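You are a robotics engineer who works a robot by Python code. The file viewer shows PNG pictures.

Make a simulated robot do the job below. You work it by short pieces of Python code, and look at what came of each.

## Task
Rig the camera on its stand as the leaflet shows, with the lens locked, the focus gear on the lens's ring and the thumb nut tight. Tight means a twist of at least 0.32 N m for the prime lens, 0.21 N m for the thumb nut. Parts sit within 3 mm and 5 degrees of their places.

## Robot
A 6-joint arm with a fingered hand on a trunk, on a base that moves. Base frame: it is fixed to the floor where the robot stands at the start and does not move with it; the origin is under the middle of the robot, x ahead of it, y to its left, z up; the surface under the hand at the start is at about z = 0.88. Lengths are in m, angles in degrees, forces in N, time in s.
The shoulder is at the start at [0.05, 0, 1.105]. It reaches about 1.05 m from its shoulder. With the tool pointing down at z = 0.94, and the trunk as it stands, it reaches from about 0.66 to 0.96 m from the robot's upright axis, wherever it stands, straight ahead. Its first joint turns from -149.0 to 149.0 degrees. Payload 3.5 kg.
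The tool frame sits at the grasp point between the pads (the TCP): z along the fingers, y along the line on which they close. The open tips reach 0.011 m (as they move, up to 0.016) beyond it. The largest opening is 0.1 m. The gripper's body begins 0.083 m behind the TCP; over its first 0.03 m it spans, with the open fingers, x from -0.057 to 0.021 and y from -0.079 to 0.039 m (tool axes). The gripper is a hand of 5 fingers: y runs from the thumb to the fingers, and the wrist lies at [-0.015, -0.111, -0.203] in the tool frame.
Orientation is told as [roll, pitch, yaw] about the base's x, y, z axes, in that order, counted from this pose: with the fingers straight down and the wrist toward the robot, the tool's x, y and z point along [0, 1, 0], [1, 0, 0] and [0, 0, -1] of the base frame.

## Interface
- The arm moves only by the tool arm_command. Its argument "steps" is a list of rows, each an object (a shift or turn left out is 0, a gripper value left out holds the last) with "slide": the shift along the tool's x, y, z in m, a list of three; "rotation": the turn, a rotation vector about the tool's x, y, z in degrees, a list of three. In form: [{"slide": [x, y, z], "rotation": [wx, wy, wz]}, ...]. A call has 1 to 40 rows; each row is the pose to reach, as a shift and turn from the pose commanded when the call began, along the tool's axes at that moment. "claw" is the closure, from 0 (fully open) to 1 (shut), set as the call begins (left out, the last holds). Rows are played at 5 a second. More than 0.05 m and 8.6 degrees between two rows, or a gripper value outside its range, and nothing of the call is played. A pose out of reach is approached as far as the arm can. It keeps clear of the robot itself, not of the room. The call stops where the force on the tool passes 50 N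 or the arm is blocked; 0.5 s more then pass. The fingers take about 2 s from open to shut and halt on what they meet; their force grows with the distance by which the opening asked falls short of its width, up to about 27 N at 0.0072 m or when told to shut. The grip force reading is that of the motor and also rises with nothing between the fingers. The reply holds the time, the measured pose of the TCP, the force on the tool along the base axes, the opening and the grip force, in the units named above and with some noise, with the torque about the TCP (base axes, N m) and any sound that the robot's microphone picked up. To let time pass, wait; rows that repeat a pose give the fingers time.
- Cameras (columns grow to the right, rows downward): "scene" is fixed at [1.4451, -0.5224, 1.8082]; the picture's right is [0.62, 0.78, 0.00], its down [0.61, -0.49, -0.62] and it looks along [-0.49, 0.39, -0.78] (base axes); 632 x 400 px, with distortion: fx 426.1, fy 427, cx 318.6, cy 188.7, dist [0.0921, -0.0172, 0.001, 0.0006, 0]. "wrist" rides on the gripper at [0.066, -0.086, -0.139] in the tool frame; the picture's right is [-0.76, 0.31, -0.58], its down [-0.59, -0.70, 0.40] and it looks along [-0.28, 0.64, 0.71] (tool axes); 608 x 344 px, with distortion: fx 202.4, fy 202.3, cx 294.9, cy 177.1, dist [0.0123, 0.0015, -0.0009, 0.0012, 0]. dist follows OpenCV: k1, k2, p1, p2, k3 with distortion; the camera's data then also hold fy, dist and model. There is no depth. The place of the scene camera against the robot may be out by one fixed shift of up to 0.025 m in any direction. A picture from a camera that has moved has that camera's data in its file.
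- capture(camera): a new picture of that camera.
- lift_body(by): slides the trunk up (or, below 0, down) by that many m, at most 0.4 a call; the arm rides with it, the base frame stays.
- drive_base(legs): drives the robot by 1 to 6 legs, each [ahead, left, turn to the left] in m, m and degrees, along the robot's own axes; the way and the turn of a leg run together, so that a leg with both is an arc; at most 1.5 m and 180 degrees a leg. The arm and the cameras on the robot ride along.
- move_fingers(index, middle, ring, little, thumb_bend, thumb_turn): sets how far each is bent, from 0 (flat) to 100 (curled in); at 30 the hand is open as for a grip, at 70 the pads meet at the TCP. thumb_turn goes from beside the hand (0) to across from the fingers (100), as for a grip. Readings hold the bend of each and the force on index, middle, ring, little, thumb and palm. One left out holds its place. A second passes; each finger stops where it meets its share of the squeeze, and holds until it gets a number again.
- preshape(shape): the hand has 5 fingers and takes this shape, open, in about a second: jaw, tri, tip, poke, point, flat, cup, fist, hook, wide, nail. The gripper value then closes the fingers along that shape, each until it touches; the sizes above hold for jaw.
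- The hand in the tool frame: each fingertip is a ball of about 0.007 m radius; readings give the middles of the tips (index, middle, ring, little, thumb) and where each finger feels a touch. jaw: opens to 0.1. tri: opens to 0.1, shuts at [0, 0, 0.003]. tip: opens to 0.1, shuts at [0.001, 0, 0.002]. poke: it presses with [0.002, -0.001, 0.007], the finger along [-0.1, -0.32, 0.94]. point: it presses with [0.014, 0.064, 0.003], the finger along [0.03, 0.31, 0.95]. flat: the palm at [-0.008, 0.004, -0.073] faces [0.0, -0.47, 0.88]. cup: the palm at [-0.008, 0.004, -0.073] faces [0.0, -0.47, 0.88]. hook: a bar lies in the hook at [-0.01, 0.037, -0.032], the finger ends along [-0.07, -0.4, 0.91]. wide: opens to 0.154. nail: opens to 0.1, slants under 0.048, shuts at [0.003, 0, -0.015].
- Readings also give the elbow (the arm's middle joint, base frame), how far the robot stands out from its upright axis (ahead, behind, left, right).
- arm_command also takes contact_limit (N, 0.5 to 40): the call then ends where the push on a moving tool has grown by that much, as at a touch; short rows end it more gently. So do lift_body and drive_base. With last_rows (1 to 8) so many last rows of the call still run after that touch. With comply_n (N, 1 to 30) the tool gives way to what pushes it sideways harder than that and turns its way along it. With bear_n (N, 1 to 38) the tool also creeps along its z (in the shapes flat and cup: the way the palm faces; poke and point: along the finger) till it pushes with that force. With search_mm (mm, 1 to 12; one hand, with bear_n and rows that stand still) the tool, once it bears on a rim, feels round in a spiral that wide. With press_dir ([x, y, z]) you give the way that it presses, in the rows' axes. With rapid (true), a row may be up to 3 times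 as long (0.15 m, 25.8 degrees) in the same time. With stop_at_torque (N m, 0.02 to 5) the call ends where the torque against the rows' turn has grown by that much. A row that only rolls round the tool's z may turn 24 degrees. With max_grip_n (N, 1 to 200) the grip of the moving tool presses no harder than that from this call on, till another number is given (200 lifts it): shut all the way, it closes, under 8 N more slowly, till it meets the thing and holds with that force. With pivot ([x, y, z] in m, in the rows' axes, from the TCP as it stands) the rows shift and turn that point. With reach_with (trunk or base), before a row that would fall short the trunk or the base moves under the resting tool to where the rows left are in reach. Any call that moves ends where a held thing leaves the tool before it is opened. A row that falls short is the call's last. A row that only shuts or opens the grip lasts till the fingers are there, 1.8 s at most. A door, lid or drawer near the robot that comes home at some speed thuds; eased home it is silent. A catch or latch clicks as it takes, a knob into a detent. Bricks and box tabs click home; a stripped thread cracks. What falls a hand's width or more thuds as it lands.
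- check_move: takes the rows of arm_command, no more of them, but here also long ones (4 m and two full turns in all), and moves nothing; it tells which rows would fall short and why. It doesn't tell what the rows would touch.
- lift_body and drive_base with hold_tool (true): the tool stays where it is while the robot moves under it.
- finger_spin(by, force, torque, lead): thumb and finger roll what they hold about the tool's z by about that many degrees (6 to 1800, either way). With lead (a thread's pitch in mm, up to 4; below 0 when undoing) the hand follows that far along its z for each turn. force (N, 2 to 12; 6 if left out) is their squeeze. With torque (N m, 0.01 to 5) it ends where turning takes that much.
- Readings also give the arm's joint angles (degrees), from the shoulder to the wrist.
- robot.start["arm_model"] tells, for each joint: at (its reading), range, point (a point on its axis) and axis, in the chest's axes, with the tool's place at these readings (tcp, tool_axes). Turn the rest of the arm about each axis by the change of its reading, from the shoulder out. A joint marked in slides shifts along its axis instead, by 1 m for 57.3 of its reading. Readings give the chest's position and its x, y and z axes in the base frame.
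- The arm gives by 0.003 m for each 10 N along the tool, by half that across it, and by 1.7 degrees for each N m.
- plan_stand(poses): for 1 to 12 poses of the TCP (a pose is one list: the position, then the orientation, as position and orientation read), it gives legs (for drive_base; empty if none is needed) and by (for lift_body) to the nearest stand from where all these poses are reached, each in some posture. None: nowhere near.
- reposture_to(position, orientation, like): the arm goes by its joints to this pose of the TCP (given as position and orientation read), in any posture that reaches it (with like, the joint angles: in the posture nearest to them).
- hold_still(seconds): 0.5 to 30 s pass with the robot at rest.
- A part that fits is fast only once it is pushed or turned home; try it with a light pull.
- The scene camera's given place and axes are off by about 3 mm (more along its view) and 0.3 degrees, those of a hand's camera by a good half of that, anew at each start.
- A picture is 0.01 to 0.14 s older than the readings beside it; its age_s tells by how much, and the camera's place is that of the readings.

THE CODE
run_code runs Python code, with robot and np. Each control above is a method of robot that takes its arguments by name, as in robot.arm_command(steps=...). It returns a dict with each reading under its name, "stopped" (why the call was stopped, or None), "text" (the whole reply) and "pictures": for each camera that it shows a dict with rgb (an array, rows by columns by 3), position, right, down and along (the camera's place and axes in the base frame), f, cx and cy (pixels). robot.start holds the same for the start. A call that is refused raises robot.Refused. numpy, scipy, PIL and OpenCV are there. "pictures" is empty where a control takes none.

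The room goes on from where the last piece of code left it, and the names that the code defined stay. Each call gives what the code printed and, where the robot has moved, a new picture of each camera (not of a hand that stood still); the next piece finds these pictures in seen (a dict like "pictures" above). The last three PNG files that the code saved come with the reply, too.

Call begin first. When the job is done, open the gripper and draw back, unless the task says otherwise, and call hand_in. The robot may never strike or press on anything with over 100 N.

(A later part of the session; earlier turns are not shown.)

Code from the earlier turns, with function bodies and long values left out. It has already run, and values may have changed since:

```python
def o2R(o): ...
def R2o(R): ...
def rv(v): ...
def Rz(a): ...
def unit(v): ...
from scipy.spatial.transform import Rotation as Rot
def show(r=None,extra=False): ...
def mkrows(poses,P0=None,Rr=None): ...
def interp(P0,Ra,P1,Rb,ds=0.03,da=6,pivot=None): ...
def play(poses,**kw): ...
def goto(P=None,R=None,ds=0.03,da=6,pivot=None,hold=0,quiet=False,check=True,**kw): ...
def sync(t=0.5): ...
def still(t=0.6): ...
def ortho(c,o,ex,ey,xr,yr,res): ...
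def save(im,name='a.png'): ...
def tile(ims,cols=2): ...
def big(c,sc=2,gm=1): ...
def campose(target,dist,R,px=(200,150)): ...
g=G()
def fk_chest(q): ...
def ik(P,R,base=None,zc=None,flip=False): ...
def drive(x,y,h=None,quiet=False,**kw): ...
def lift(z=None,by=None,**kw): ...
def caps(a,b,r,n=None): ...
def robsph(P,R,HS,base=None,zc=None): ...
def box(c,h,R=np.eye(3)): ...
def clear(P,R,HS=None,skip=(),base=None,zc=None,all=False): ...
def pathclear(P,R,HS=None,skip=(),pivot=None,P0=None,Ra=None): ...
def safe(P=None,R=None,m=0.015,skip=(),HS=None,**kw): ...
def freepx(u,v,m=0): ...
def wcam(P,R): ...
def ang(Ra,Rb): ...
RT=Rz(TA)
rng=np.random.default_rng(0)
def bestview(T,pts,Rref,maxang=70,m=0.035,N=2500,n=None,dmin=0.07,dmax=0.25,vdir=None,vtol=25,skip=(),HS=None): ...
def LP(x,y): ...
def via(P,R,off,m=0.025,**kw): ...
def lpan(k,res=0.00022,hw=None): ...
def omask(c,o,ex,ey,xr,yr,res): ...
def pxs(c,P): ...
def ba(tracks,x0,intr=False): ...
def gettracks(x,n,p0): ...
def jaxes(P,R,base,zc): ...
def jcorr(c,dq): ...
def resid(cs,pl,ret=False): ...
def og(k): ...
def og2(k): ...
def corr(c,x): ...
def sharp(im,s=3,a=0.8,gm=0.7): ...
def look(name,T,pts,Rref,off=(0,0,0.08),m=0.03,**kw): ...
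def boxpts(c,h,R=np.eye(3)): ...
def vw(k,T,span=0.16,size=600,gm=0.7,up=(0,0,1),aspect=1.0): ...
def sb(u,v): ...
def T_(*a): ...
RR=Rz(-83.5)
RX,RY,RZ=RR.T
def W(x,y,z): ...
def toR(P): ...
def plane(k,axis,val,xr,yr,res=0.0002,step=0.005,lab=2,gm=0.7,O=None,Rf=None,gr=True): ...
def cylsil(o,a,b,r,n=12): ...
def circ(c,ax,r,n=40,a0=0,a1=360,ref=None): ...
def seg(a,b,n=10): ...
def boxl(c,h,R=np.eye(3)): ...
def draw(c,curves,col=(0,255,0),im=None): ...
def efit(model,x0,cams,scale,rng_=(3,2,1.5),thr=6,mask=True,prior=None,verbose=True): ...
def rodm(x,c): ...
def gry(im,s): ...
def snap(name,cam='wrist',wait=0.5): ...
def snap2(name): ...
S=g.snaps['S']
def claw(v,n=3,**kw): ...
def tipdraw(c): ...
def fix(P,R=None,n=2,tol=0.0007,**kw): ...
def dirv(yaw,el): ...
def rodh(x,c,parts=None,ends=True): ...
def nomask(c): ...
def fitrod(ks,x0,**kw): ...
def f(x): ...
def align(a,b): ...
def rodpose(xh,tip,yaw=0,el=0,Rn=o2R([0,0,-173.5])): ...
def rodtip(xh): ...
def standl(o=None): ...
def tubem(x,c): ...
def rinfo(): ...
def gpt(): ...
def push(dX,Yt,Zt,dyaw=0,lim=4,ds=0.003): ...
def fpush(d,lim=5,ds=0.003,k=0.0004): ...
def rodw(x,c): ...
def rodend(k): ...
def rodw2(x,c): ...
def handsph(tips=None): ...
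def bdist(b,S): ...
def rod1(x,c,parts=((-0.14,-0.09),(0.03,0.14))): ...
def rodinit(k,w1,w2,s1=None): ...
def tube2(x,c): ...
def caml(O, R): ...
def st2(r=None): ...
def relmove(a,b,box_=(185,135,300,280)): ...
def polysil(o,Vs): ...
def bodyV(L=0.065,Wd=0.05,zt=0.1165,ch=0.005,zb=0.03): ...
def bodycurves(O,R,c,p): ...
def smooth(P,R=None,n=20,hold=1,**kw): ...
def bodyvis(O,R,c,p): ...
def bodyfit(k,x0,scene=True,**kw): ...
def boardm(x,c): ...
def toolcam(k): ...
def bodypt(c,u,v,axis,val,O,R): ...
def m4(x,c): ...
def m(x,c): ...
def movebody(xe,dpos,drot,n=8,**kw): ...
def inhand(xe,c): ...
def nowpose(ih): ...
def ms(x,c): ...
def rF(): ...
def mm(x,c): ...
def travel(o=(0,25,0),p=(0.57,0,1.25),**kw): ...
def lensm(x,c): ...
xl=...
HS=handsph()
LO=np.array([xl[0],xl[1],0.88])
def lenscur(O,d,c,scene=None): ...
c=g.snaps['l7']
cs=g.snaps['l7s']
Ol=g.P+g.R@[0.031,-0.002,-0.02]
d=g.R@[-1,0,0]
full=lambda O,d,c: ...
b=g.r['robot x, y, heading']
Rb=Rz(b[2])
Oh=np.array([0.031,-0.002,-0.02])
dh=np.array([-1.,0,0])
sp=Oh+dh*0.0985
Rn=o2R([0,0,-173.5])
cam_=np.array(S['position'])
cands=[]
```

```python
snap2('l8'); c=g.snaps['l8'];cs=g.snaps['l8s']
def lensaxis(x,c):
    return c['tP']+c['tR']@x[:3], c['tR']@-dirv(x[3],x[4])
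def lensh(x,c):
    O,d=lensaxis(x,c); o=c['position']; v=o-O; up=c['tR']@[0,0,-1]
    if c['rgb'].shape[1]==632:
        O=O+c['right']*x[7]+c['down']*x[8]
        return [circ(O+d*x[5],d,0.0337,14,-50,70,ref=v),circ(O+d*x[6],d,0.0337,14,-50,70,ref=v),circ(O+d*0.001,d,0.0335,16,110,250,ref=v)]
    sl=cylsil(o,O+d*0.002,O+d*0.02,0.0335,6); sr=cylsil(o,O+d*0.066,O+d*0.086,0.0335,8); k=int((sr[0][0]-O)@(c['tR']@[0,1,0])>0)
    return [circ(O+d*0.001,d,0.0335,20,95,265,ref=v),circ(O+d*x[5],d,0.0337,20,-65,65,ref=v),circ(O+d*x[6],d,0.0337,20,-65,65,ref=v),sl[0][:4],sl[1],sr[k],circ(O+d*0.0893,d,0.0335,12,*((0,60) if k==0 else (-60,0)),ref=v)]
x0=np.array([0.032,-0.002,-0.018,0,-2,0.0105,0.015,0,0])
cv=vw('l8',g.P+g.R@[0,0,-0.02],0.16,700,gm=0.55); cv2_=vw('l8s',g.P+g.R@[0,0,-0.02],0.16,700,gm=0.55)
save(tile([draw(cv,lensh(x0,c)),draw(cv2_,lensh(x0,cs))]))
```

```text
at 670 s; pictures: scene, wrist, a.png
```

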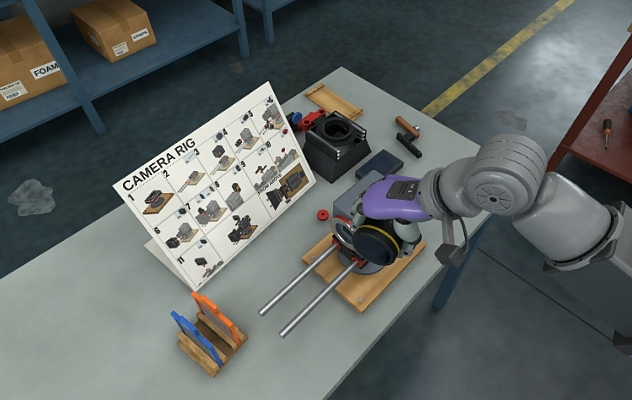

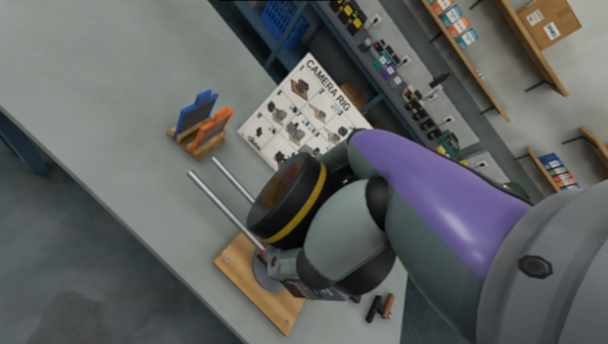

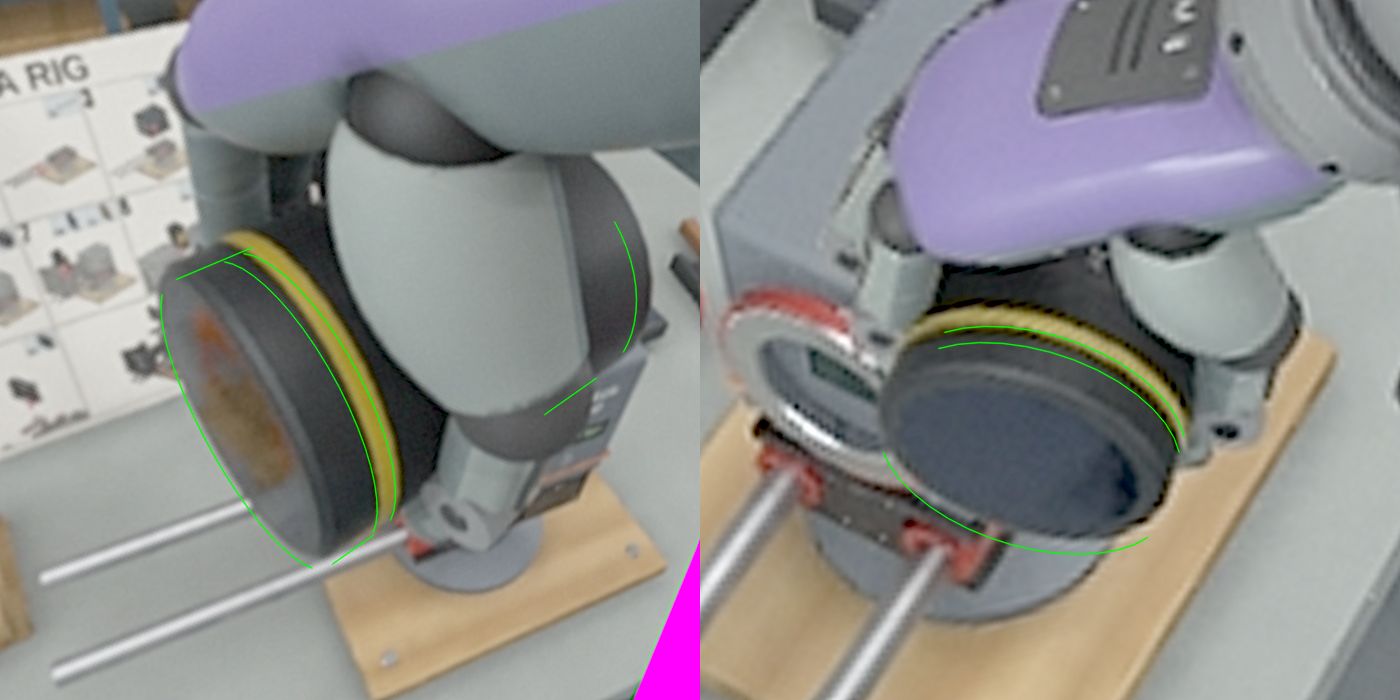

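```python
def lensh(x,c):
    O,d=lensaxis(x,c); o=c['position']; v=o-O
    if c['rgb'].shape[1]==632:
        O=O+c['right']*x[7]+c['down']*x[8]
        return [circ(O+d*x[5],d,0.0337,14,-50,60,ref=v),circ(O+d*x[6],d,0.0337,14,-50,60,ref=v),circ(O+d*0.002,d,0.0333,20,100,260,ref=v)]
    sl=cylsil(o,O+d*0.003,O+d*0.011,0.0335,5); sr=cylsil(o,O+d*0.078,O+d*0.086,0.0335,4); k=int((sr[0][0]-O)@(c['tR']@[0,1,0])>0)
    return [circ(O+d*0.002,d,0.0333,20,105,255,ref=v),circ(O+d*x[5],d,0.0337,20,-62,62,ref=v),circ(O+d*x[6],d,0.0337,20,-62,62,ref=v),sl[0],sl[1],sr[k],circ(O+d*0.0893,d,0.0335,20,*((-10,70) if k==0 else (-70,10)),ref=v)]
x0=np.array([0.0325,-0.002,-0.021,0,0,0.0125,0.0172,0,0]); sc_=[.002,.002,.002,2,2,.0005,.0005,.001,.001]
xL=efit(lensh,x0,[c],sc_,mask=False,rng_=(2.5,2,1.2),prior=np.array([.1]*5+[1,1,1,1]))
xL2=efit(lensh,xL,[c,cs],sc_,mask=False,rng_=(2,1.2),prior=np.array([.1]*5+[1,1,.3,.3]))
for x in(xL,xL2): print('spigot in tool',x[:3]-dirv(x[3],x[4])*0.0985)
save(tile([draw(cv,lensh(xL2,c)),draw(cv2_,lensh(xL2,cs))]))
```

```text
fit [ 0.0341 -0.0032 -0.0242  1.1954 -0.5675  0.0125  0.017   0.      0.    ] n 97 med 0.12
fit [ 0.0341 -0.0032 -0.0242  1.164  -0.619   0.0125  0.017  -0.0013 -0.0013] n 143 med 0.11
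spigot in tool [-0.0644 -0.0052 -0.0232]
spigot in tool [-0.0644 -0.0052 -0.0232]
at 670 s; pictures: a.png
```

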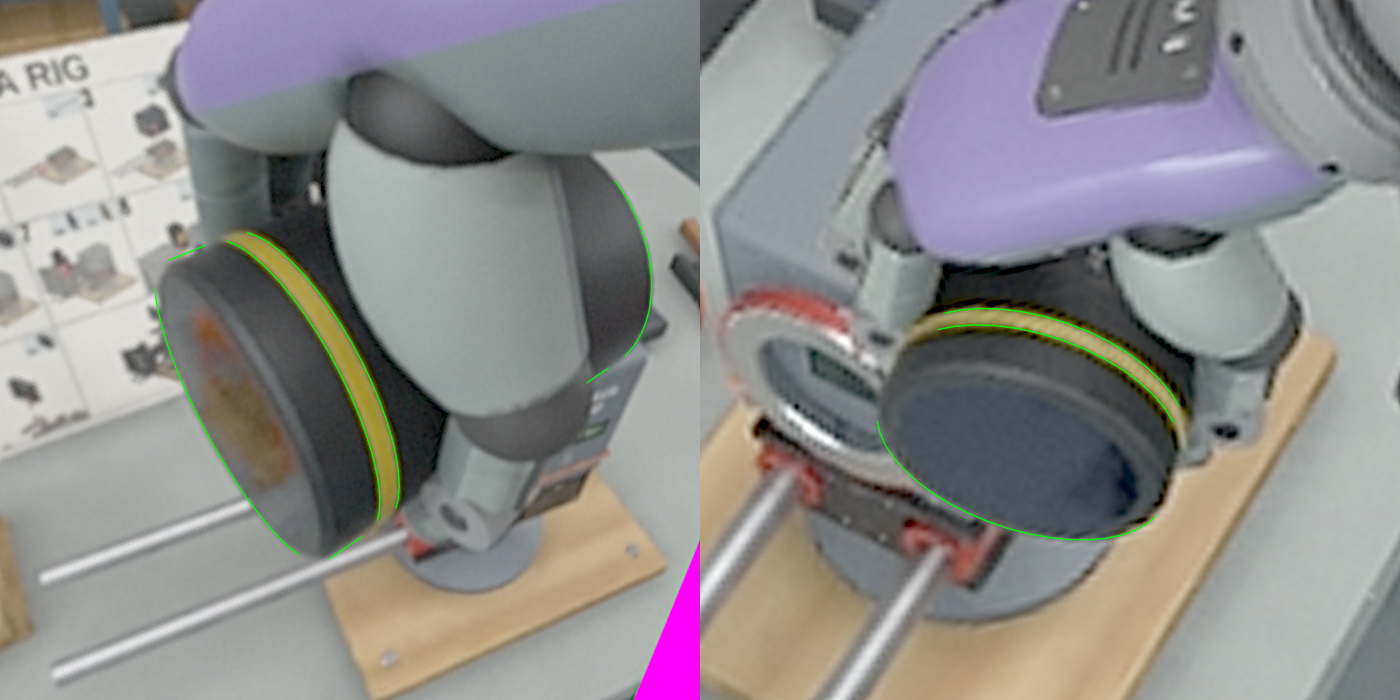

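```python
MZ=1.0546; MX=0.0753
def lenspose(x,depth,phi,dy=0,dz=0):
    d=dirv(x[3],x[4]); R=rv(-RX*phi)@align(Rn@d,RX)@Rn; return W(MX-depth,0.0002+dy,MZ+dz)-R@(x[:3]-d*0.0985),R
HS=handsph()
for b in[(1.85,0.0,-158.5),(1.88,-0.15,-173),(1.85,-0.45,170),(1.8,0.15,-150)]:
    print(b)
    for phi in(-55,-45,-30,0,30,60,80):
        P,R=lenspose(xL2,0.0085,phi); print('  ',phi,ik(P,R,b),clear(P,R,HS,base=b,all=True) if b[1]==0 else '')
```

```text
(1.85, 0.0, -158.5)
   -55 (array([   5.4,   93.2,    0. ,   19. ,    3.4, -110.9,    9.1]), False) {'cam': -0.001, 'stand': 0.018, 'rod1': 0.021, 'rod2': 0.03}
   -45 (array([   4.9,   94.3,    0. ,   17.1,    1.6, -102.1,    9. ]), True) {'cam': -0.004, 'stand': 0.021, 'rod1': 0.027, 'rod2': 0.035}
   -30 (array([  4.2,  95.1,   0. ,  14.1,  -1.1, -88.1,   9.5]), True) {'cam': -0.004, 'stand': 0.028, 'rod1': 0.029, 'rod2': 0.044}
   0 (array([  2.4,  93.2,   0. ,   8.2,  -8.8, -57.1,  13.6]), True) {'cam': -0.001, 'rod2': 0.041, 'rod1': 0.042, 'stand': 0.044}
   30 (array([  0.7,  85.6,   0. ,   4. , -35.1, -23. ,  37.2]), True) {'cam': -0.0, 'rod2': 0.032, 'rod1': 0.043, 'stand': 0.058}
   60 (array([  -0.1,   74.3,    0. ,    3.6, -146.1,  -27.1,  145.8]), True) {'cam': -0.004, 'rod1': 0.032, 'rod2': 0.037, 'stand': 0.057}
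   80 (array([   0.3,   67.8,    0. ,    5.6, -163.4,  -51.2,  161.3]), True) {'cam': -0.002, 'rod2': 0.027, 'rod1': 0.036, 'stand': 0.051}
(1.88, -0.15, -173)
   -55 (array([   0.8,   93.2,    0. ,   19. ,    0.1, -111.2,   -1.5]), True) 
   -45 (array([   0.8,   94.3,    0. ,   17.1,    0.2, -102.2,   -1.6]), True) 
   -30 (array([  0.9,  95.1,   0. ,  14. ,   0.3, -88. ,  -1.7]), True) 
   0 (array([  0.9,  93.2,   0. ,   7.9,   0.5, -56.2,  -2. ]), True) 
   30 (array([  1. ,  85.5,   0. ,   3.7,   2. , -18.5,  -3.5]), True) 
   60 (array([   1. ,   74.1,    0. ,    3.2,  178.2,  -23. , -179.7]), False) 
   80 (array([  1. ,  67.6,   0. ,   5.3, 179.2, -49.5, 179.4]), False) 
(1.85, -0.45, 170)
   -55 (array([   4.3,   93.3,    0. ,   18.5,   -6.5, -110.1,  -23.4]), True) 
   -45 (array([   5.2,   94.3,    0. ,   16.7,   -2.8, -101.8,  -23.4]), True) 
   -30 (array([  6.8,  95.1,   0. ,  13.8,   3. , -88.7, -24.6]), True) 
   0 (array([ 10.6,  93.2,   0. ,   8.3,  18.6, -60.7, -32.9]), True) 
   30 (array([ 14.1,  85.6,   0. ,   4.6,  55.2, -35.1, -64. ]), True) 
   60 (array([  15.6,   74.6,    0. ,    4.3,  122.7,  -39.1, -126.5]), True) 
   80 (array([  14.8,   68.2,    0. ,    6.3,  146.5,  -57.6, -146.3]), True) 
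(1.8, 0.15, -150)
   -55 (array([   3.2,   93.2,    0. ,   19.5,    6.7, -109.9,   20.4]), False) 
   -45 (array([   2.4,   94.2,    0. ,   17.7,    3.1, -101.5,   20.3]), True) 
   -30 (array([  0.9,  95. ,   0. ,  14.9,  -2.5, -88.4,  21.2]), True) 
   0 (array([ -2.7,  93.1,   0. ,   9.4, -17.6, -60.1,  29.1]), True) 
   30 (array([ -6. ,  85.8,   0. ,   5.6, -53.8, -33.9,  59.6]), True) 
   60 (array([  -7.4,   75.1,    0. ,    5.3, -123.8,  -37.5,  124.5]), True) 
   80 (array([  -6.7,   68.8,    0. ,    7.2, -147.7,  -56.2,  144.5]), True)
at 670 s; pictures: none, as the robot has not moved
```

```python
g.obs['cam']=box(W(-0.005,0,1.048),[0.070,0.05,0.0585],RR)
P,R=lenspose(xL2,-0.06,-42); smooth(P+[0,0,0.08],R,n=22); smooth(P,R,n=12)
P,R=lenspose(xL2,-0.012,-42); smooth(P,R,n=10); fix(P,R); snap2('n1'); show()
c=g.snaps['n1'];cs=g.snaps['n1s']
xL3=efit(lensh,xL2,[c],sc_,mask=False,rng_=(2.5,2,1.2),prior=np.array([.1]*5+[3,3,1,1]))
def spig(x): return toR(g.P+g.R@(x[:3]-dirv(x[3],x[4])*0.0985)),RR.T@g.R@dirv(x[3],x[4])
print(spig(xL3))
def mountl(): return [circ(W(MX,0.0002,MZ),RX,0.0392),circ(W(MX,0.0002,MZ),RX,0.0265)]+[q+W(0,0,0.990) for q in [seg(RR@[0.065,0.05,0.0225],RR@[-0.06,0.05,0.0225]),seg(RR@[0.0647,-0.045,0.1113],RR@[0.0647,0.045,0.1113]),circ(RR@[0.005,0,0.124],RZ,0.003)]]
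O,d=lensaxis(xL3,c)
save(tile([draw(vw('n1',W(0.1,0,MZ),0.2,700,gm=0.55),lensh(xL3,c)+mountl()),draw(vw('n1s',W(0.1,0,MZ),0.2,700,gm=0.55),full(O,d,0)+mountl())]))
```

```text
t 682.6 P [1.128, -0.2674, 1.0349] o [0.2, 42.4, -172.3] F [0.12, -0.41, -5.35] T [-0.09, -0.11, -0.03] w 0.0487 gf 27.3 stop: None
   > touch: [[0.0067, 0.0308, -0.021], [-0.0103, 0.0297, -0.0145], [-0.0283, 0.0335, -0.0143], -, [0.0002, -0.0311, -0.0048]]
fit [ 0.0351 -0.0017 -0.0227  1.0809 -1.0991  0.0125  0.017  -0.0013 -0.0013] n 90 med 0.11
(array([0.0883, 0.0007, 1.0525]), array([ 1.    , -0.0083,  0.004 ]))
at 683 s; pictures: scene, wrist, a.png
```

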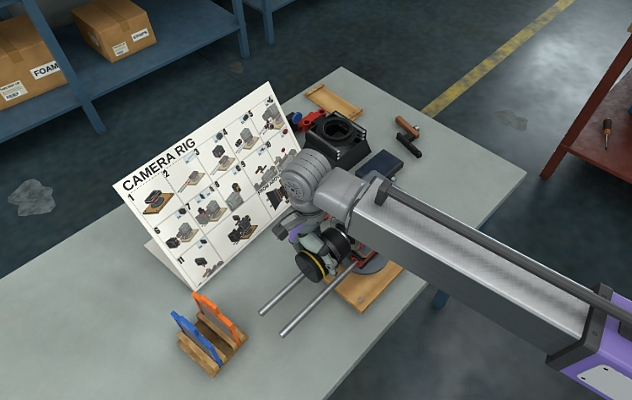

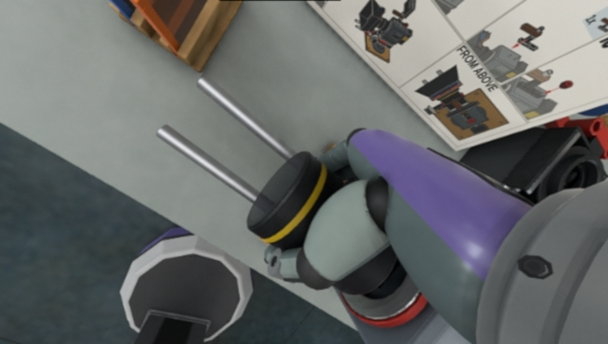

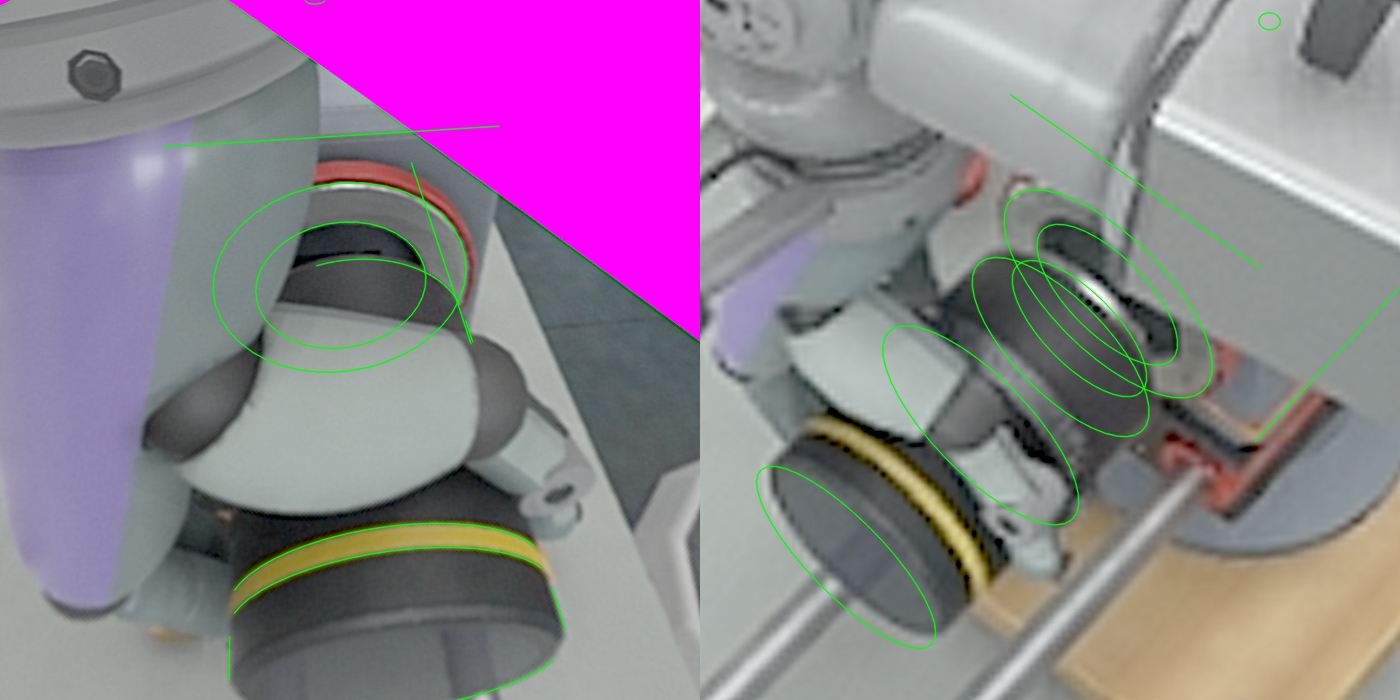

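```python
xL=(xL2+2*xL3)/3
def lF():
    r=g.r; F=RR.T@np.array(r.get('mean force',r['contact_force'])); T=RR.T@np.array(r['torque']); ax=np.array([0,0.0002,MZ]); p=toR(g.P); p[0]=0
    Tax=T+np.cross(p-ax,F)
    print('spig',spig(xL)[0],'F',F.round(1),'Tax',Tax.round(2),'fing',round(sum(r['finger forces']),1),r['stopped'] or '',r.get('sound',''))
    return F,Tax
lF()
goto(g.cP+RZ*0.0015-RX*0.005,quiet=True,hold=2); lF()
r=play(interp(g.cP,g.cR,g.cP-RX*0.02,g.cR,0.002),contact_limit=4); show(); still(0.6); lF()
snap2('n2')
```

```text
spig [0.088  0.0006 1.0535] F [ 0.4  0.1 -5.4] Tax [ 0.03 -0.11 -0.04] fing 50.2  
spig [ 0.0816 -0.      1.0536] F [ 0.3  0.3 -5.3] Tax [ 0.03 -0.13  0.01] fing 50.1  
t 685.1 P [1.1264, -0.2536, 1.0347] o [-0.2, 42.3, -172.5] F [1.2, 1.3, -4.3] T [0.02, -0.06, -0.04] w 0.0475 gf 26.7 stop: stopped in row 7: the force on the tool changed by as much as was asked; the commanded pose now lies on the row's line, as far along as the tool got
   > touch: [[0.007, 0.0315, -0.0172], [-0.011, 0.0306, -0.014], [-0.0278, 0.0326, -0.0151], -, [0.0004, -0.0309, -0.0055]]
   > joints allow a turn about the tool's z of: [50.0, -60.0]
   > stopped in row 7: the force on the tool changed by as much as was asked; the commanded pose now lies on the row's line, as far along as the tool got
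spig [0.0742 0.0004 1.0535] F [-0.5  0.7 -3.9] Tax [ 0.03  0.02 -0.03] fing 48.9
at 686 s; pictures: scene, wrist
```

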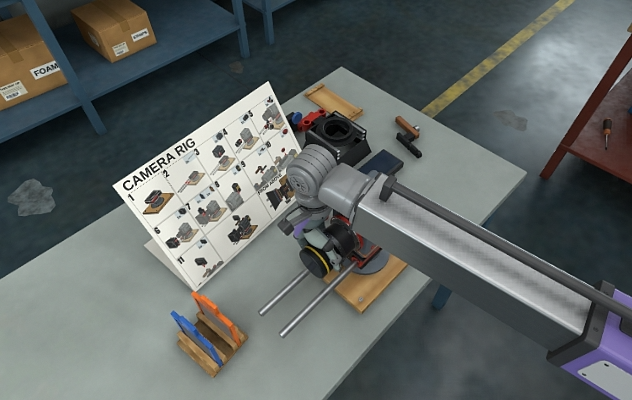

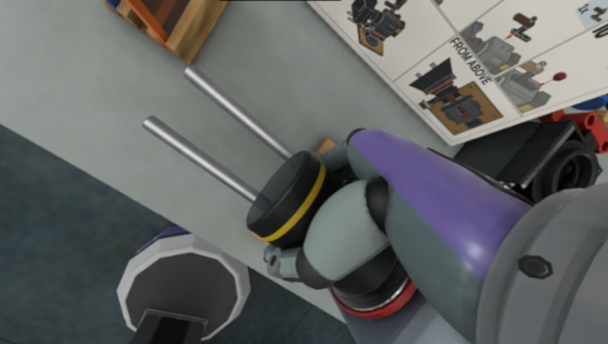

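```python
goto(g.cP+RZ*0.0012+RY*0.0004,quiet=True,hold=2); lF()
for i in range(8):
    goto(g.cP-RX*0.0015,quiet=True,hold=2,check=False); F,T=lF()
    if F[0]>6: break
snap2('n3')
```

```text
spig [0.0753 0.0009 1.0549] F [-0.  -0.2 -5.4] Tax [-0.01 -0.1   0.  ] fing 51.2  
spig [0.0729 0.0013 1.0549] F [ 0.2 -0.2 -5. ] Tax [ 0.03 -0.08 -0.  ] fing 51.4  
spig [0.0738 0.0015 1.054 ] F [ 0.1 -0.3 -4.5] Tax [-0.   -0.02 -0.01] fing 51.3  
spig [0.0714 0.0017 1.0554] F [ 0.4  0.  -5.3] Tax [ 0.01 -0.12 -0.03] fing 51.6  
spig [0.069  0.0013 1.0557] F [ 0.5 -0.6 -4.6] Tax [ 0.04 -0.11 -0.05] fing 52.0  
spig [0.0688 0.0008 1.0557] F [ 3.8 -2.5 -4.8] Tax [ 0.04 -0.1   0.03] fing 55.1  
spig [ 0.0694 -0.0005  1.0552] F [ 8.1 -1.8 -2.4] Tax [ 0.04 -0.24  0.09] fing 54.2
at 692 s; pictures: scene, wrist
```

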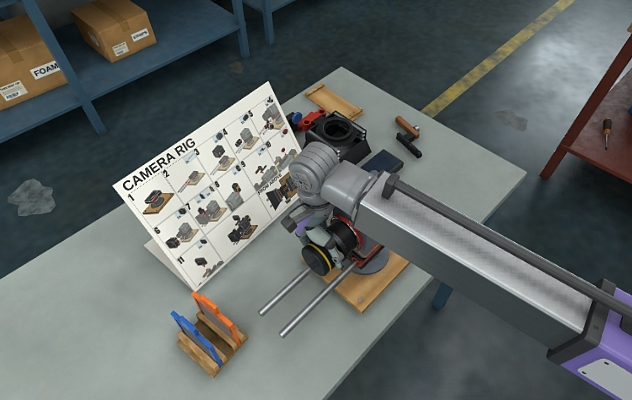

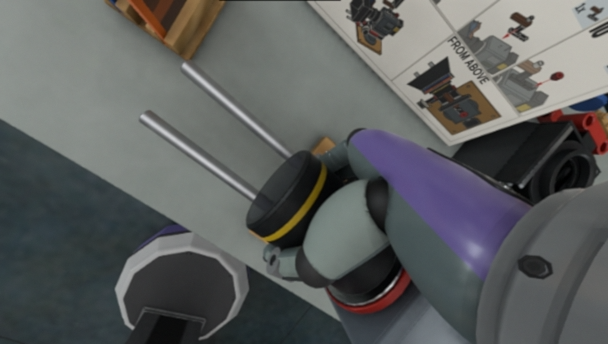

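```python
g.phi=-42
def twist(dphi,Fx=4,Fz=-4,k=0.00015,n=2):
    F=RR.T@np.array(g.r.get('mean force',g.r['contact_force'])); A=W(0,0.0002,MZ)
    sh=RR@np.clip((F-[Fx,0,Fz])*k,-0.001,0.001); poses=[]
    for i in range(1,n+1):
        Rd=rv(-RX*dphi*i/n); poses.append((g.cP+(Rd-np.eye(3))@(g.P-A)+sh*i/n,Rd@g.cR))
    r=play(poses+[poses[-1]]*3); g.phi+=dphi; print('phi',round(g.phi,1),end=' '); return lF()
twist(0); 
for i in range(10):
    F,T=twist(4)
    if T[0]>0.3 or g.r['stopped'] or abs(F[1])>10: break
snap2('n4')
```

```text
phi -42 spig [ 0.0696 -0.0003  1.0554] F [ 7.3 -0.9 -4.1] Tax [ 0.   -0.21  0.04] fing 55.5  
phi -38 spig [ 0.0706 -0.0003  1.0553] F [ 5.1 -0.2 -4.5] Tax [-0.   -0.1   0.03] fing 55.4  
phi -34 spig [0.0689 0.0003 1.0554] F [ 3.9  2.3 -7.6] Tax [ 0.04 -0.18  0.01] fing 56.6  
phi -30 spig [ 0.0693 -0.0002  1.0551] F [ 4.7 -0.8 -4.7] Tax [ 0.01 -0.12  0.03] fing 55.4  
phi -26 spig [0.0689 0.0002 1.0546] F [ 4.5 -1.9 -7. ] Tax [ 0.03 -0.07 -0.  ] fing 56.6  
phi -22 spig [ 0.0695 -0.0007  1.0547] F [ 4.1 -2.5 -7.6] Tax [ 0.06 -0.06  0.09] fing 57.0  
phi -18 spig [0.0692 0.0006 1.0552] F [ 5.6 -4.4 -7.4] Tax [ 0.05 -0.14  0.05] fing 57.4  
phi -14 spig [0.0688 0.0006 1.0551] F [ 3.7 -2.7 -4.4] Tax [ 0.   -0.07  0.03] fing 55.5  
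phi -10 spig [0.0697 0.0008 1.0544] F [ 3.2 -1.  -5.1] Tax [ 0.02 -0.06 -0.03] fing 55.4  
phi -6 spig [ 0.0695 -0.0012  1.0543] F [ 3.5 -0.8 -5.6] Tax [ 0.09 -0.05  0.03] fing 55.2  
phi -2 spig [ 0.0681 -0.0002  1.054 ] F [ 3.3 -0.1 -6.3] Tax [ 0.13 -0.09  0.02] fing 54.9
at 705 s; pictures: scene, wrist
```

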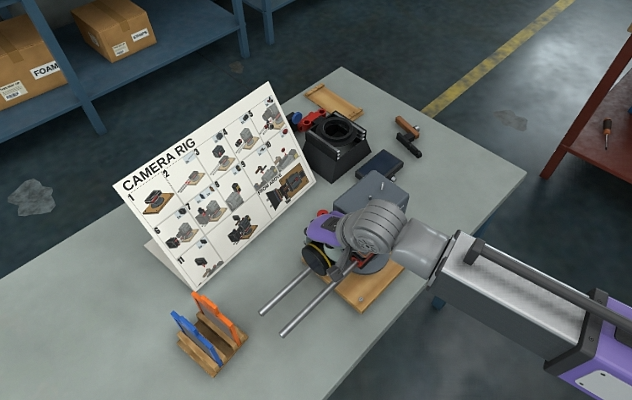

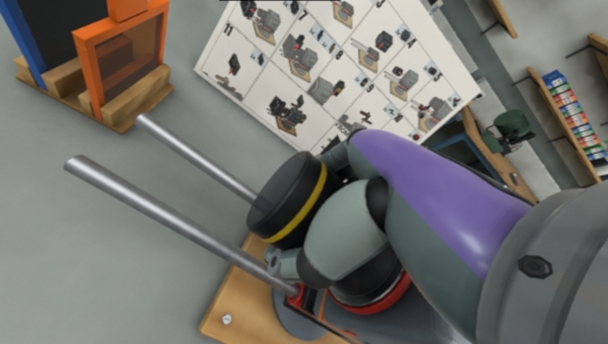

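```python
for i in range(16):
    F,T=twist(2,Fx=3,n=1)
    if T[0]>0.42 or g.r['stopped'] or abs(F[1])>10: break
snap2('n5'); lF()
save(tile([draw(vw('n5',W(0.1,0,MZ),0.2,600,gm=0.55),mountl()),draw(vw('n5s',W(0.05,0,MZ),0.25,600,gm=0.55),mountl())]))
```

```text
phi 0 spig [ 0.069  -0.0009  1.0536] F [ 3.9 -1.1 -6. ] Tax [ 0.15 -0.07  0.12] fing 55.1  
phi 2 spig [ 0.0684 -0.0009  1.0532] F [ 2.6  1.9 -3.6] Tax [0.22 0.   0.13] fing 54.3  
phi 4 spig [ 0.069  -0.0008  1.0546] F [ 2.8 -1.9 -2.6] Tax [ 0.19 -0.02  0.08] fing 55.2  
phi 6 spig [ 0.0683 -0.0009  1.053 ] F [ 2.9 -2.9 -2.7] Tax [ 0.18 -0.04  0.03] fing 55.6  
phi 8 spig [ 0.0682 -0.0017  1.053 ] F [ 2.3  1.4 -1.5] Tax [0.21 0.02 0.1 ] fing 52.7  
phi 10 spig [ 0.0688 -0.0027  1.0543] F [ 2.2  1.6 -3.5] Tax [0.29 0.06 0.15] fing 53.8  
phi 12 spig [ 0.0679 -0.0005  1.0539] F [ 3.4  0.2 -5.2] Tax [0.26 0.02 0.15] fing 53.7  
phi 14 spig [ 0.0686 -0.0023  1.0537] F [ 3.6  0.1 -4.6] Tax [0.29 0.   0.21] fing 53.9  
phi 16 spig [ 0.0675 -0.0017  1.0532] F [ 2.1 -0.4 -5.7] Tax [0.31 0.02 0.14] fing 54.6  
phi 18 spig [ 0.0685 -0.0017  1.0538] F [ 2.5 -1.  -5.8] Tax [0.32 0.03 0.08] fing 54.4  
phi 20 spig [ 0.0683 -0.0021  1.0541] F [ 3.2  0.3 -5.1] Tax [ 0.33 -0.04  0.05] fing 53.7  
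phi 22 spig [ 0.0689 -0.0015  1.0524] F [ 2.  -1.8 -5.6] Tax [ 0.52 -0.04  0.07] fing 54.2  
spig [ 0.0689 -0.0015  1.0524] F [ 1.5 -1.3 -5.5] Tax [ 0.55 -0.02  0.04] fing 54.5
at 716 s; pictures: scene, wrist, a.png
```

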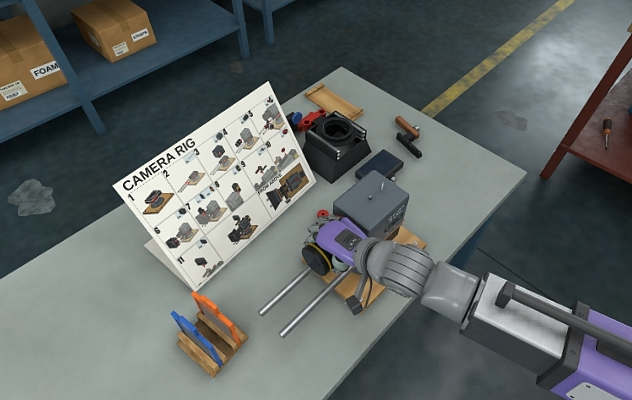

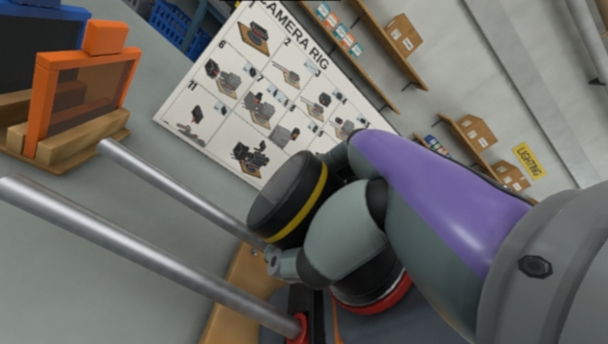

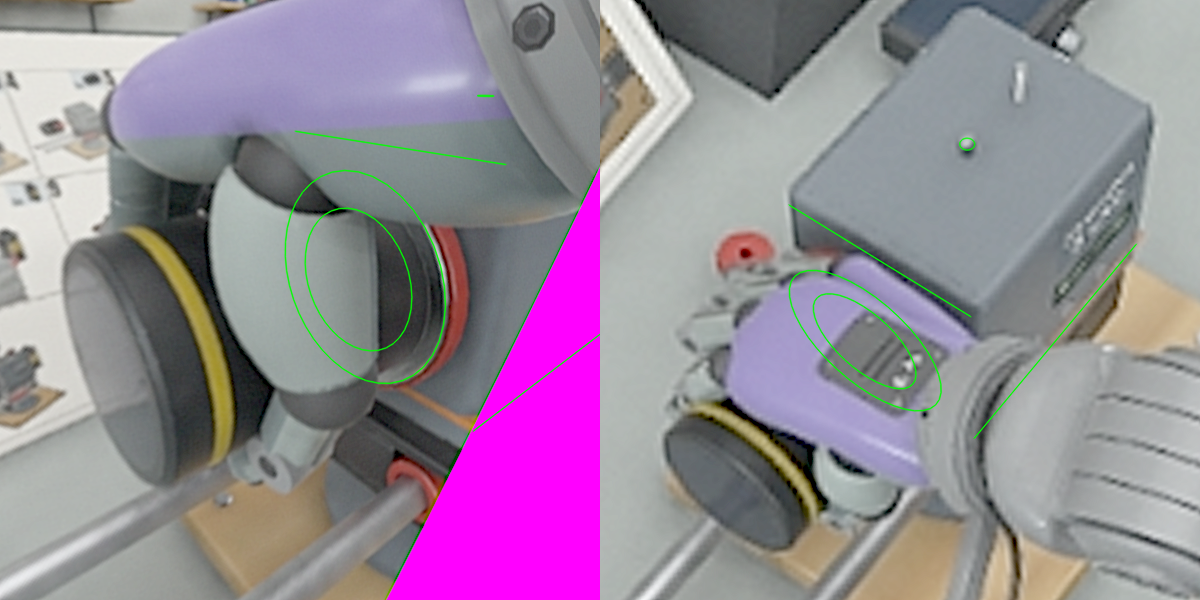

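```python
for i in range(4):
    F,T=twist(-1,Fx=0,Fz=-3,n=1)
    if T[0]<0.2: break
for i in range(5):
    goto(g.cP+RX*0.001,quiet=True,hold=2,check=False); F,T=lF()
    if F[0]<-3: break
for i in range(2): F,T=twist(0,Fx=0,Fz=-1,n=1,k=0.0003)
claw(0.05,8); lF(); sync(); snap2('n6')
```

```text
phi 21 spig [ 0.069  -0.0018  1.0526] F [ 1.9 -1.2 -6.1] Tax [ 0.28 -0.04  0.06] fing 54.3  
phi 20 spig [ 0.0689 -0.0018  1.0524] F [ 2.1 -1.7 -3. ] Tax [-0.03 -0.03  0.04] fing 54.9  
spig [ 0.0686 -0.001   1.0522] F [-0.7 -1.1 -3.2] Tax [-0.07 -0.01  0.08] fing 52.9  
spig [ 0.0688 -0.0007  1.0523] F [-2.5 -0.8 -2.6] Tax [-0.06  0.02  0.13] fing 53.7  
spig [ 0.069  -0.0005  1.0521] F [-4.8 -0.9 -2.7] Tax [-0.03  0.03  0.01] fing 54.0  
phi 20 spig [ 0.069  -0.0006  1.0519] F [-4.5  0.3 -1.2] Tax [-0.05  0.03  0.04] fing 53.3  
phi 20 spig [ 0.0688 -0.0005  1.052 ] F [-1.7  0.1 -0.8] Tax [-0.08  0.01  0.11] fing 53.4  
spig [ 0.0684 -0.0003  1.0524] F [-0.2 -0.1 -0.5] Tax [ 0.   -0.   -0.02] fing 0.3
at 727 s; pictures: scene, wrist
```

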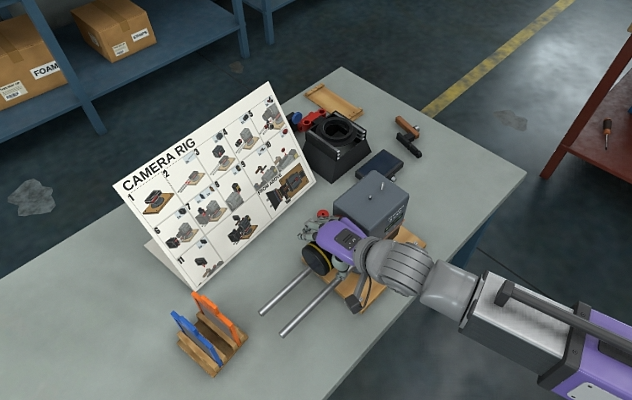

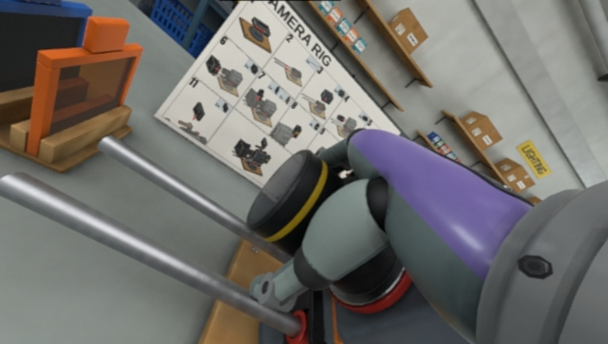

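```python
goto(g.cP-g.cR[:,2]*0.07+RX*0.006,ds=0.008,contact_limit=3); sync()
Rc=np.c_[RY,RZ,RX]
g.obs['lens']=box(W(0.12,0,MZ),[0.0375,0.0375,0.046],Rc); g.obs['lens']['cyl']=True
goto(g.cP+[0.01,0,0.03],quiet=True); claw(0.6,4)
T=W(0.11,0.0,1.03); pts=boxpts(T,[0.06,0.035,0.065],RR)
look('o1',T,pts,o2R([-20,-30,-173]),vdir=RR@[0,-1,-0.05],vtol=6,maxang=70,m=0.03,off=(0.03,-0.02,0.03))
look('o2',T,pts,o2R([0,20,-173]),vdir=RR@[0,0,-1],vtol=6,maxang=60,m=0.03,off=(0.03,-0.02,0.08))
ims=[]
if 'o1' in g.snaps: ims.append(plane('o1','y',0.0,(0.04,0.2),(0.95,1.11),0.00025,gm=0.6))
if 'o2' in g.snaps: ims.append(plane('o2','z',MZ,(0.04,0.2),(-0.08,0.08),0.00025,gm=0.6))
save(tile(ims))
```

```text
t 730.0 P [1.1244, -0.2555, 1.0978] o [-1.1, -20.0, -172.7] F [-0.8, 0.4, -0.1] T [-0.01, 0.03, 0.0] w 0.0961 gf 0.0 stop: None
   > joints allow a turn about the tool's z of: [140.0, -170.0]
o1 no view
o2 1.4 [ 0.9999 -0.206   1.1326] [-24.7, 16.6, -126.8] [6.7, 101.3, 0.0, 16.1, -2.0, -71.5, -49.7]
at 739 s; pictures: scene, wrist, a.png
```

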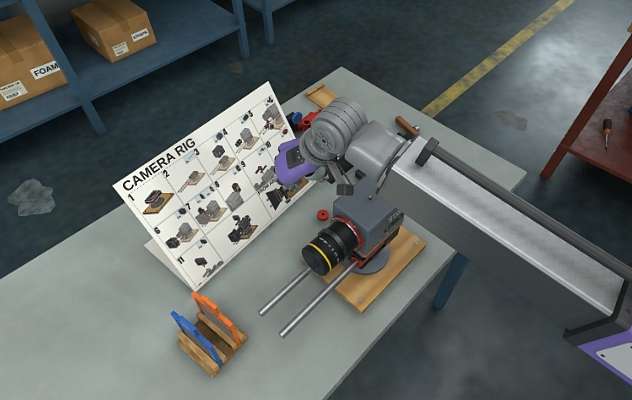

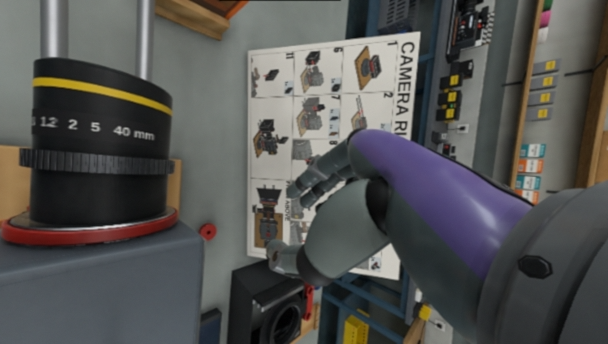

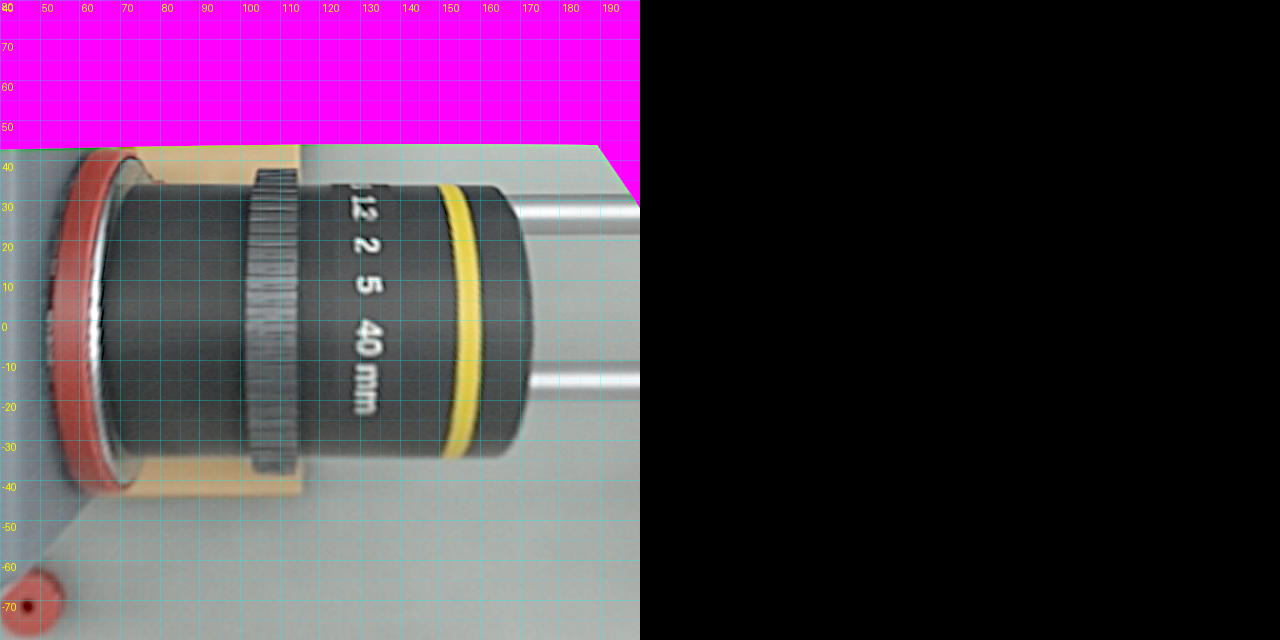

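```python
travel()
drive(1.78,0.6,-150,quiet=True); drive(1.45,0.92,-110,quiet=True); drive(0.3,0.9,-60,quiet=True); drive(-0.05,0.6,-20,quiet=True); drive(-0.1,0.05,0)
g.obs['matte']=box([0.806,0.041,0.935],[0.068,0.084,0.055],RT); g.obs['matte2']=box([0.725,0.031,0.96],[0.018,0.044,0.016],RT)
T=np.array([0.65,0.025,0.915]); pts=boxpts(T,[0.025,0.08,0.04],RT)
look('p1',T,pts,o2R([-20,-25,0]),vdir=RT@[1,0,-0.15],vtol=8,maxang=60,m=0.03,off=(-0.03,0,0.08))
look('p2',T,pts,o2R([0,20,0]),vdir=[0,0,-1],vtol=8,maxang=60,m=0.03,off=(-0.02,0,0.08))
look('p3',T,pts,o2R([0,20,-60]),vdir=RT@[-0.5,-0.5,-0.7],vtol=12,maxang=60,m=0.03,off=(0,0,0.08))
save(tile([vw(k,T,0.19,600,gm=0.6,up=(1,0,0) if k=='p2' else (0,0,1))['rgb'] for k in('p1','p2','p3') if k in g.snaps]))
```

```text
t 767.9 P [0.4714, 0.0518, 1.2505] o [0.2, 25.0, 0.0] F [0.8, -0.2, 0.2] T [0.02, 0.0, -0.01] w 0.0388 gf 0.1 stop: None
   base [-0.0983, 0.0536, -0.2] [0.646, 0.351, 0.31, 0.31]
Traceback (most recent call last):
  File "code110", line 6, in <module>
    look('p1',T,pts,o2R([-20,-25,0]),vdir=RT@[1,0,-0.15],vtol=8,maxang=60,m=0.03,off=(-0.03,0,0.08))
    ~~~~^^^^^^^^^^^^^^^^^^^^^^^^^^^^^^^^^^^^^^^^^^^^^^^^^^^^^^^^^^^^^^^^^^^^^^^^^^^^^^^^^^^^^^^^^^^^
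  File "code13", line 4, in via
    return safe(P,R,m=m,quiet=True,**kw)
RuntimeError: unreachable: would fall short: row 5, 6, 7, 8, 9, 10, 11, 12, 13, 14, 15, 16, 17 (row 5: joint 3 at its end (1 is at the shoulder); short by 0.012 m and 4.0 degrees; another posture of the arm reaches the last pose; with reach_with the robot looks for a place from which the rows are in reach)
fingertips at the last pose, as now bent (base frame): [[0.593, -0.038, 1.013], [0.595, -0.054, 1.019], [0.593, -0.07, 1.026], [0.583, -0.083, 1.037], [0.577, -0.063, 0.966]]
at 768 s; pictures: scene, wrist
```

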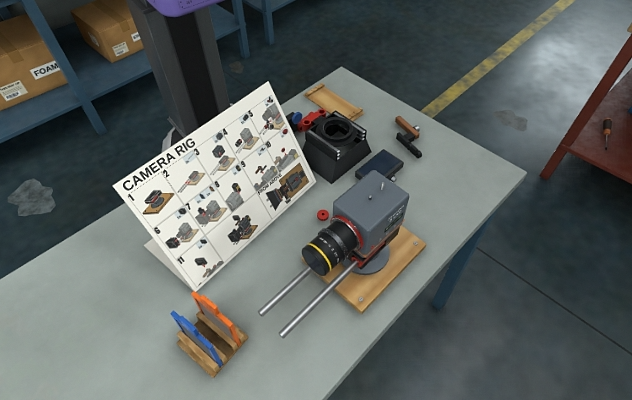

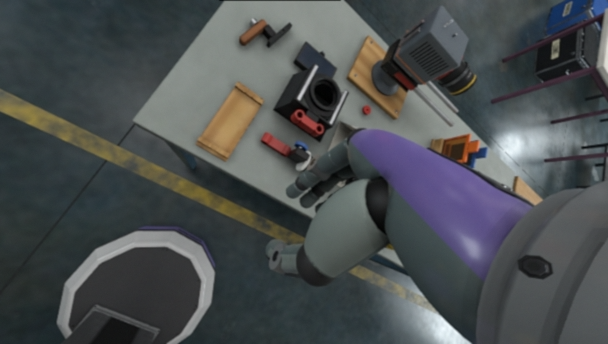

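```python
lib8=r'''
def fk(q):
    b=g.r['robot x, y, heading']; Rb=Rz(b[2]); p,R,_=fk_chest(q); return Rb@p+[b[0],b[1],g.r['chest position'][2]],Rb@R
def iknear(P,R,qref):
    c=[ik(P,R,flip=f) for f in(False,True)]; c=[q for q,ok in c if ok]
    if not c: return None
    return min(c,key=lambda q:np.abs(q-qref)[4:].sum())
def jpath(P0,Ra,P1,Rb,q0,ds=0.025,da=5):
    q0=iknear(P0,Ra,q0); 
    if q0 is None: return None,None
    q1=iknear(P1,Rb,q0)
    if q1 is None: return None,None
    a=fk(q0);b=fk(q1); e0=P0-a[0];e1=P1-b[0]; w0=Rot.from_matrix(Ra@a[1].T).as_rotvec(degrees=True);w1=Rot.from_matrix(Rb@b[1].T).as_rotvec(degrees=True); n=4
    while True:
        out=[]
        for i in range(1,n+1):
            t=i/n; p,R=fk(q0+(q1-q0)*t); out.append((p+e0*(1-t)+e1*t,rv(w0*(1-t)+w1*t)@R))
        al=[(P0,Ra)]+out
        m=max(max(np.linalg.norm(u[0]-v[0])/ds,ang(u[1],v[1])/da) for u,v in zip(al,al[1:]))
        if m<=1: return out,q1
        n=int(np.ceil(n*m))+1
def plan(P,R,offs,m,skip=(),HS=None,ds=0.025,da=5):
    HS=handsph() if HS is None else HS; P=np.array(P,float); Z=np.zeros(3)
    m0=min(m,clear(g.cP,g.cR,HS,skip)[0]-0.002,clear(P,R,HS,skip)[0]-0.002)
    for o0,o1 in [(Z,Z)]+[(a,b) for o in offs for a,b in((Z,o),(o,Z),(o,o))]:
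        q=np.array(g.r['joint angles']); path=[]; ok=True
        if o0 is not Z: path+=interp(g.cP,g.cR,g.cP+o0,g.cR,ds,da)
        mid,q1=jpath(g.cP+o0,g.cR,P+o1,R,q,ds,da)
        if mid is None: continue
        path+=mid
        if o1 is not Z: path+=interp(P+o1,R,P,R,ds*0.6,da)
        if min(clear(p,r,HS,skip)[0] for p,r in path)<m0: continue
        sub=path if len(path)<=40 else [path[int(i)] for i in np.linspace(0,len(path)-1,40)]
        if robot.check_move(steps=mkrows(sub))['text'].startswith('every row is in reach'): return path
    raise RuntimeError('no path')
def via(P,R,off=(0,0,0.08),m=0.025,skip=(),HS=None,ds=0.025,da=5,**kw):
    off=np.array(off,float); path=plan(P,R,[off,off*2,np.array([0,0,0.12]),np.array([0,0,0.22])],m,skip,HS,ds,da)
    r=play(path+[path[-1]],**kw)
    if r['stopped']: show(r)
    return r
def travel(o=(0,25,0),p=(0.57,0,1.25),**kw):
    b=g.r['robot x, y, heading']; Rb=Rz(b[2]); return via(np.array([b[0],b[1],0])+Rb@p,Rb@o2R(o),m=0.04,**kw)
'''
open('lib8.py','w').write(lib8); exec(lib8)
look('p1',T,pts,o2R([-20,-25,0]),vdir=RT@[1,0,-0.15],vtol=8,maxang=60,m=0.03,off=(-0.03,0,0.08))
look('p2',T,pts,o2R([0,20,0]),vdir=[0,0,-1],vtol=8,maxang=60,m=0.03,off=(-0.02,0,0.08))
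look('p3',T,pts,o2R([0,20,-60]),vdir=RT@[-0.5,-0.5,-0.7],vtol=12,maxang=60,m=0.03,off=(0,0,0.08))
save(tile([vw(k,T,0.19,600,gm=0.6,up=(1,0,0) if k=='p2' else (0,0,1))['rgb'] for k in('p1','p2','p3') if k in g.snaps]))
```

```text
p1 no view
p2 1.26 [ 0.5414 -0.0286  0.9992] [-24.4, 43.8, -59.1] [7.5, 91.4, 0.0, 11.7, -9.2, -108.8, 34.0]
p3 1.19 [ 0.6352 -0.003   1.0218] [-55.9, 19.3, -51.7] [-7.0, 88.5, 0.0, 17.0, -48.2, -109.1, 22.2]
at 776 s; pictures: scene, wrist, a.png
```

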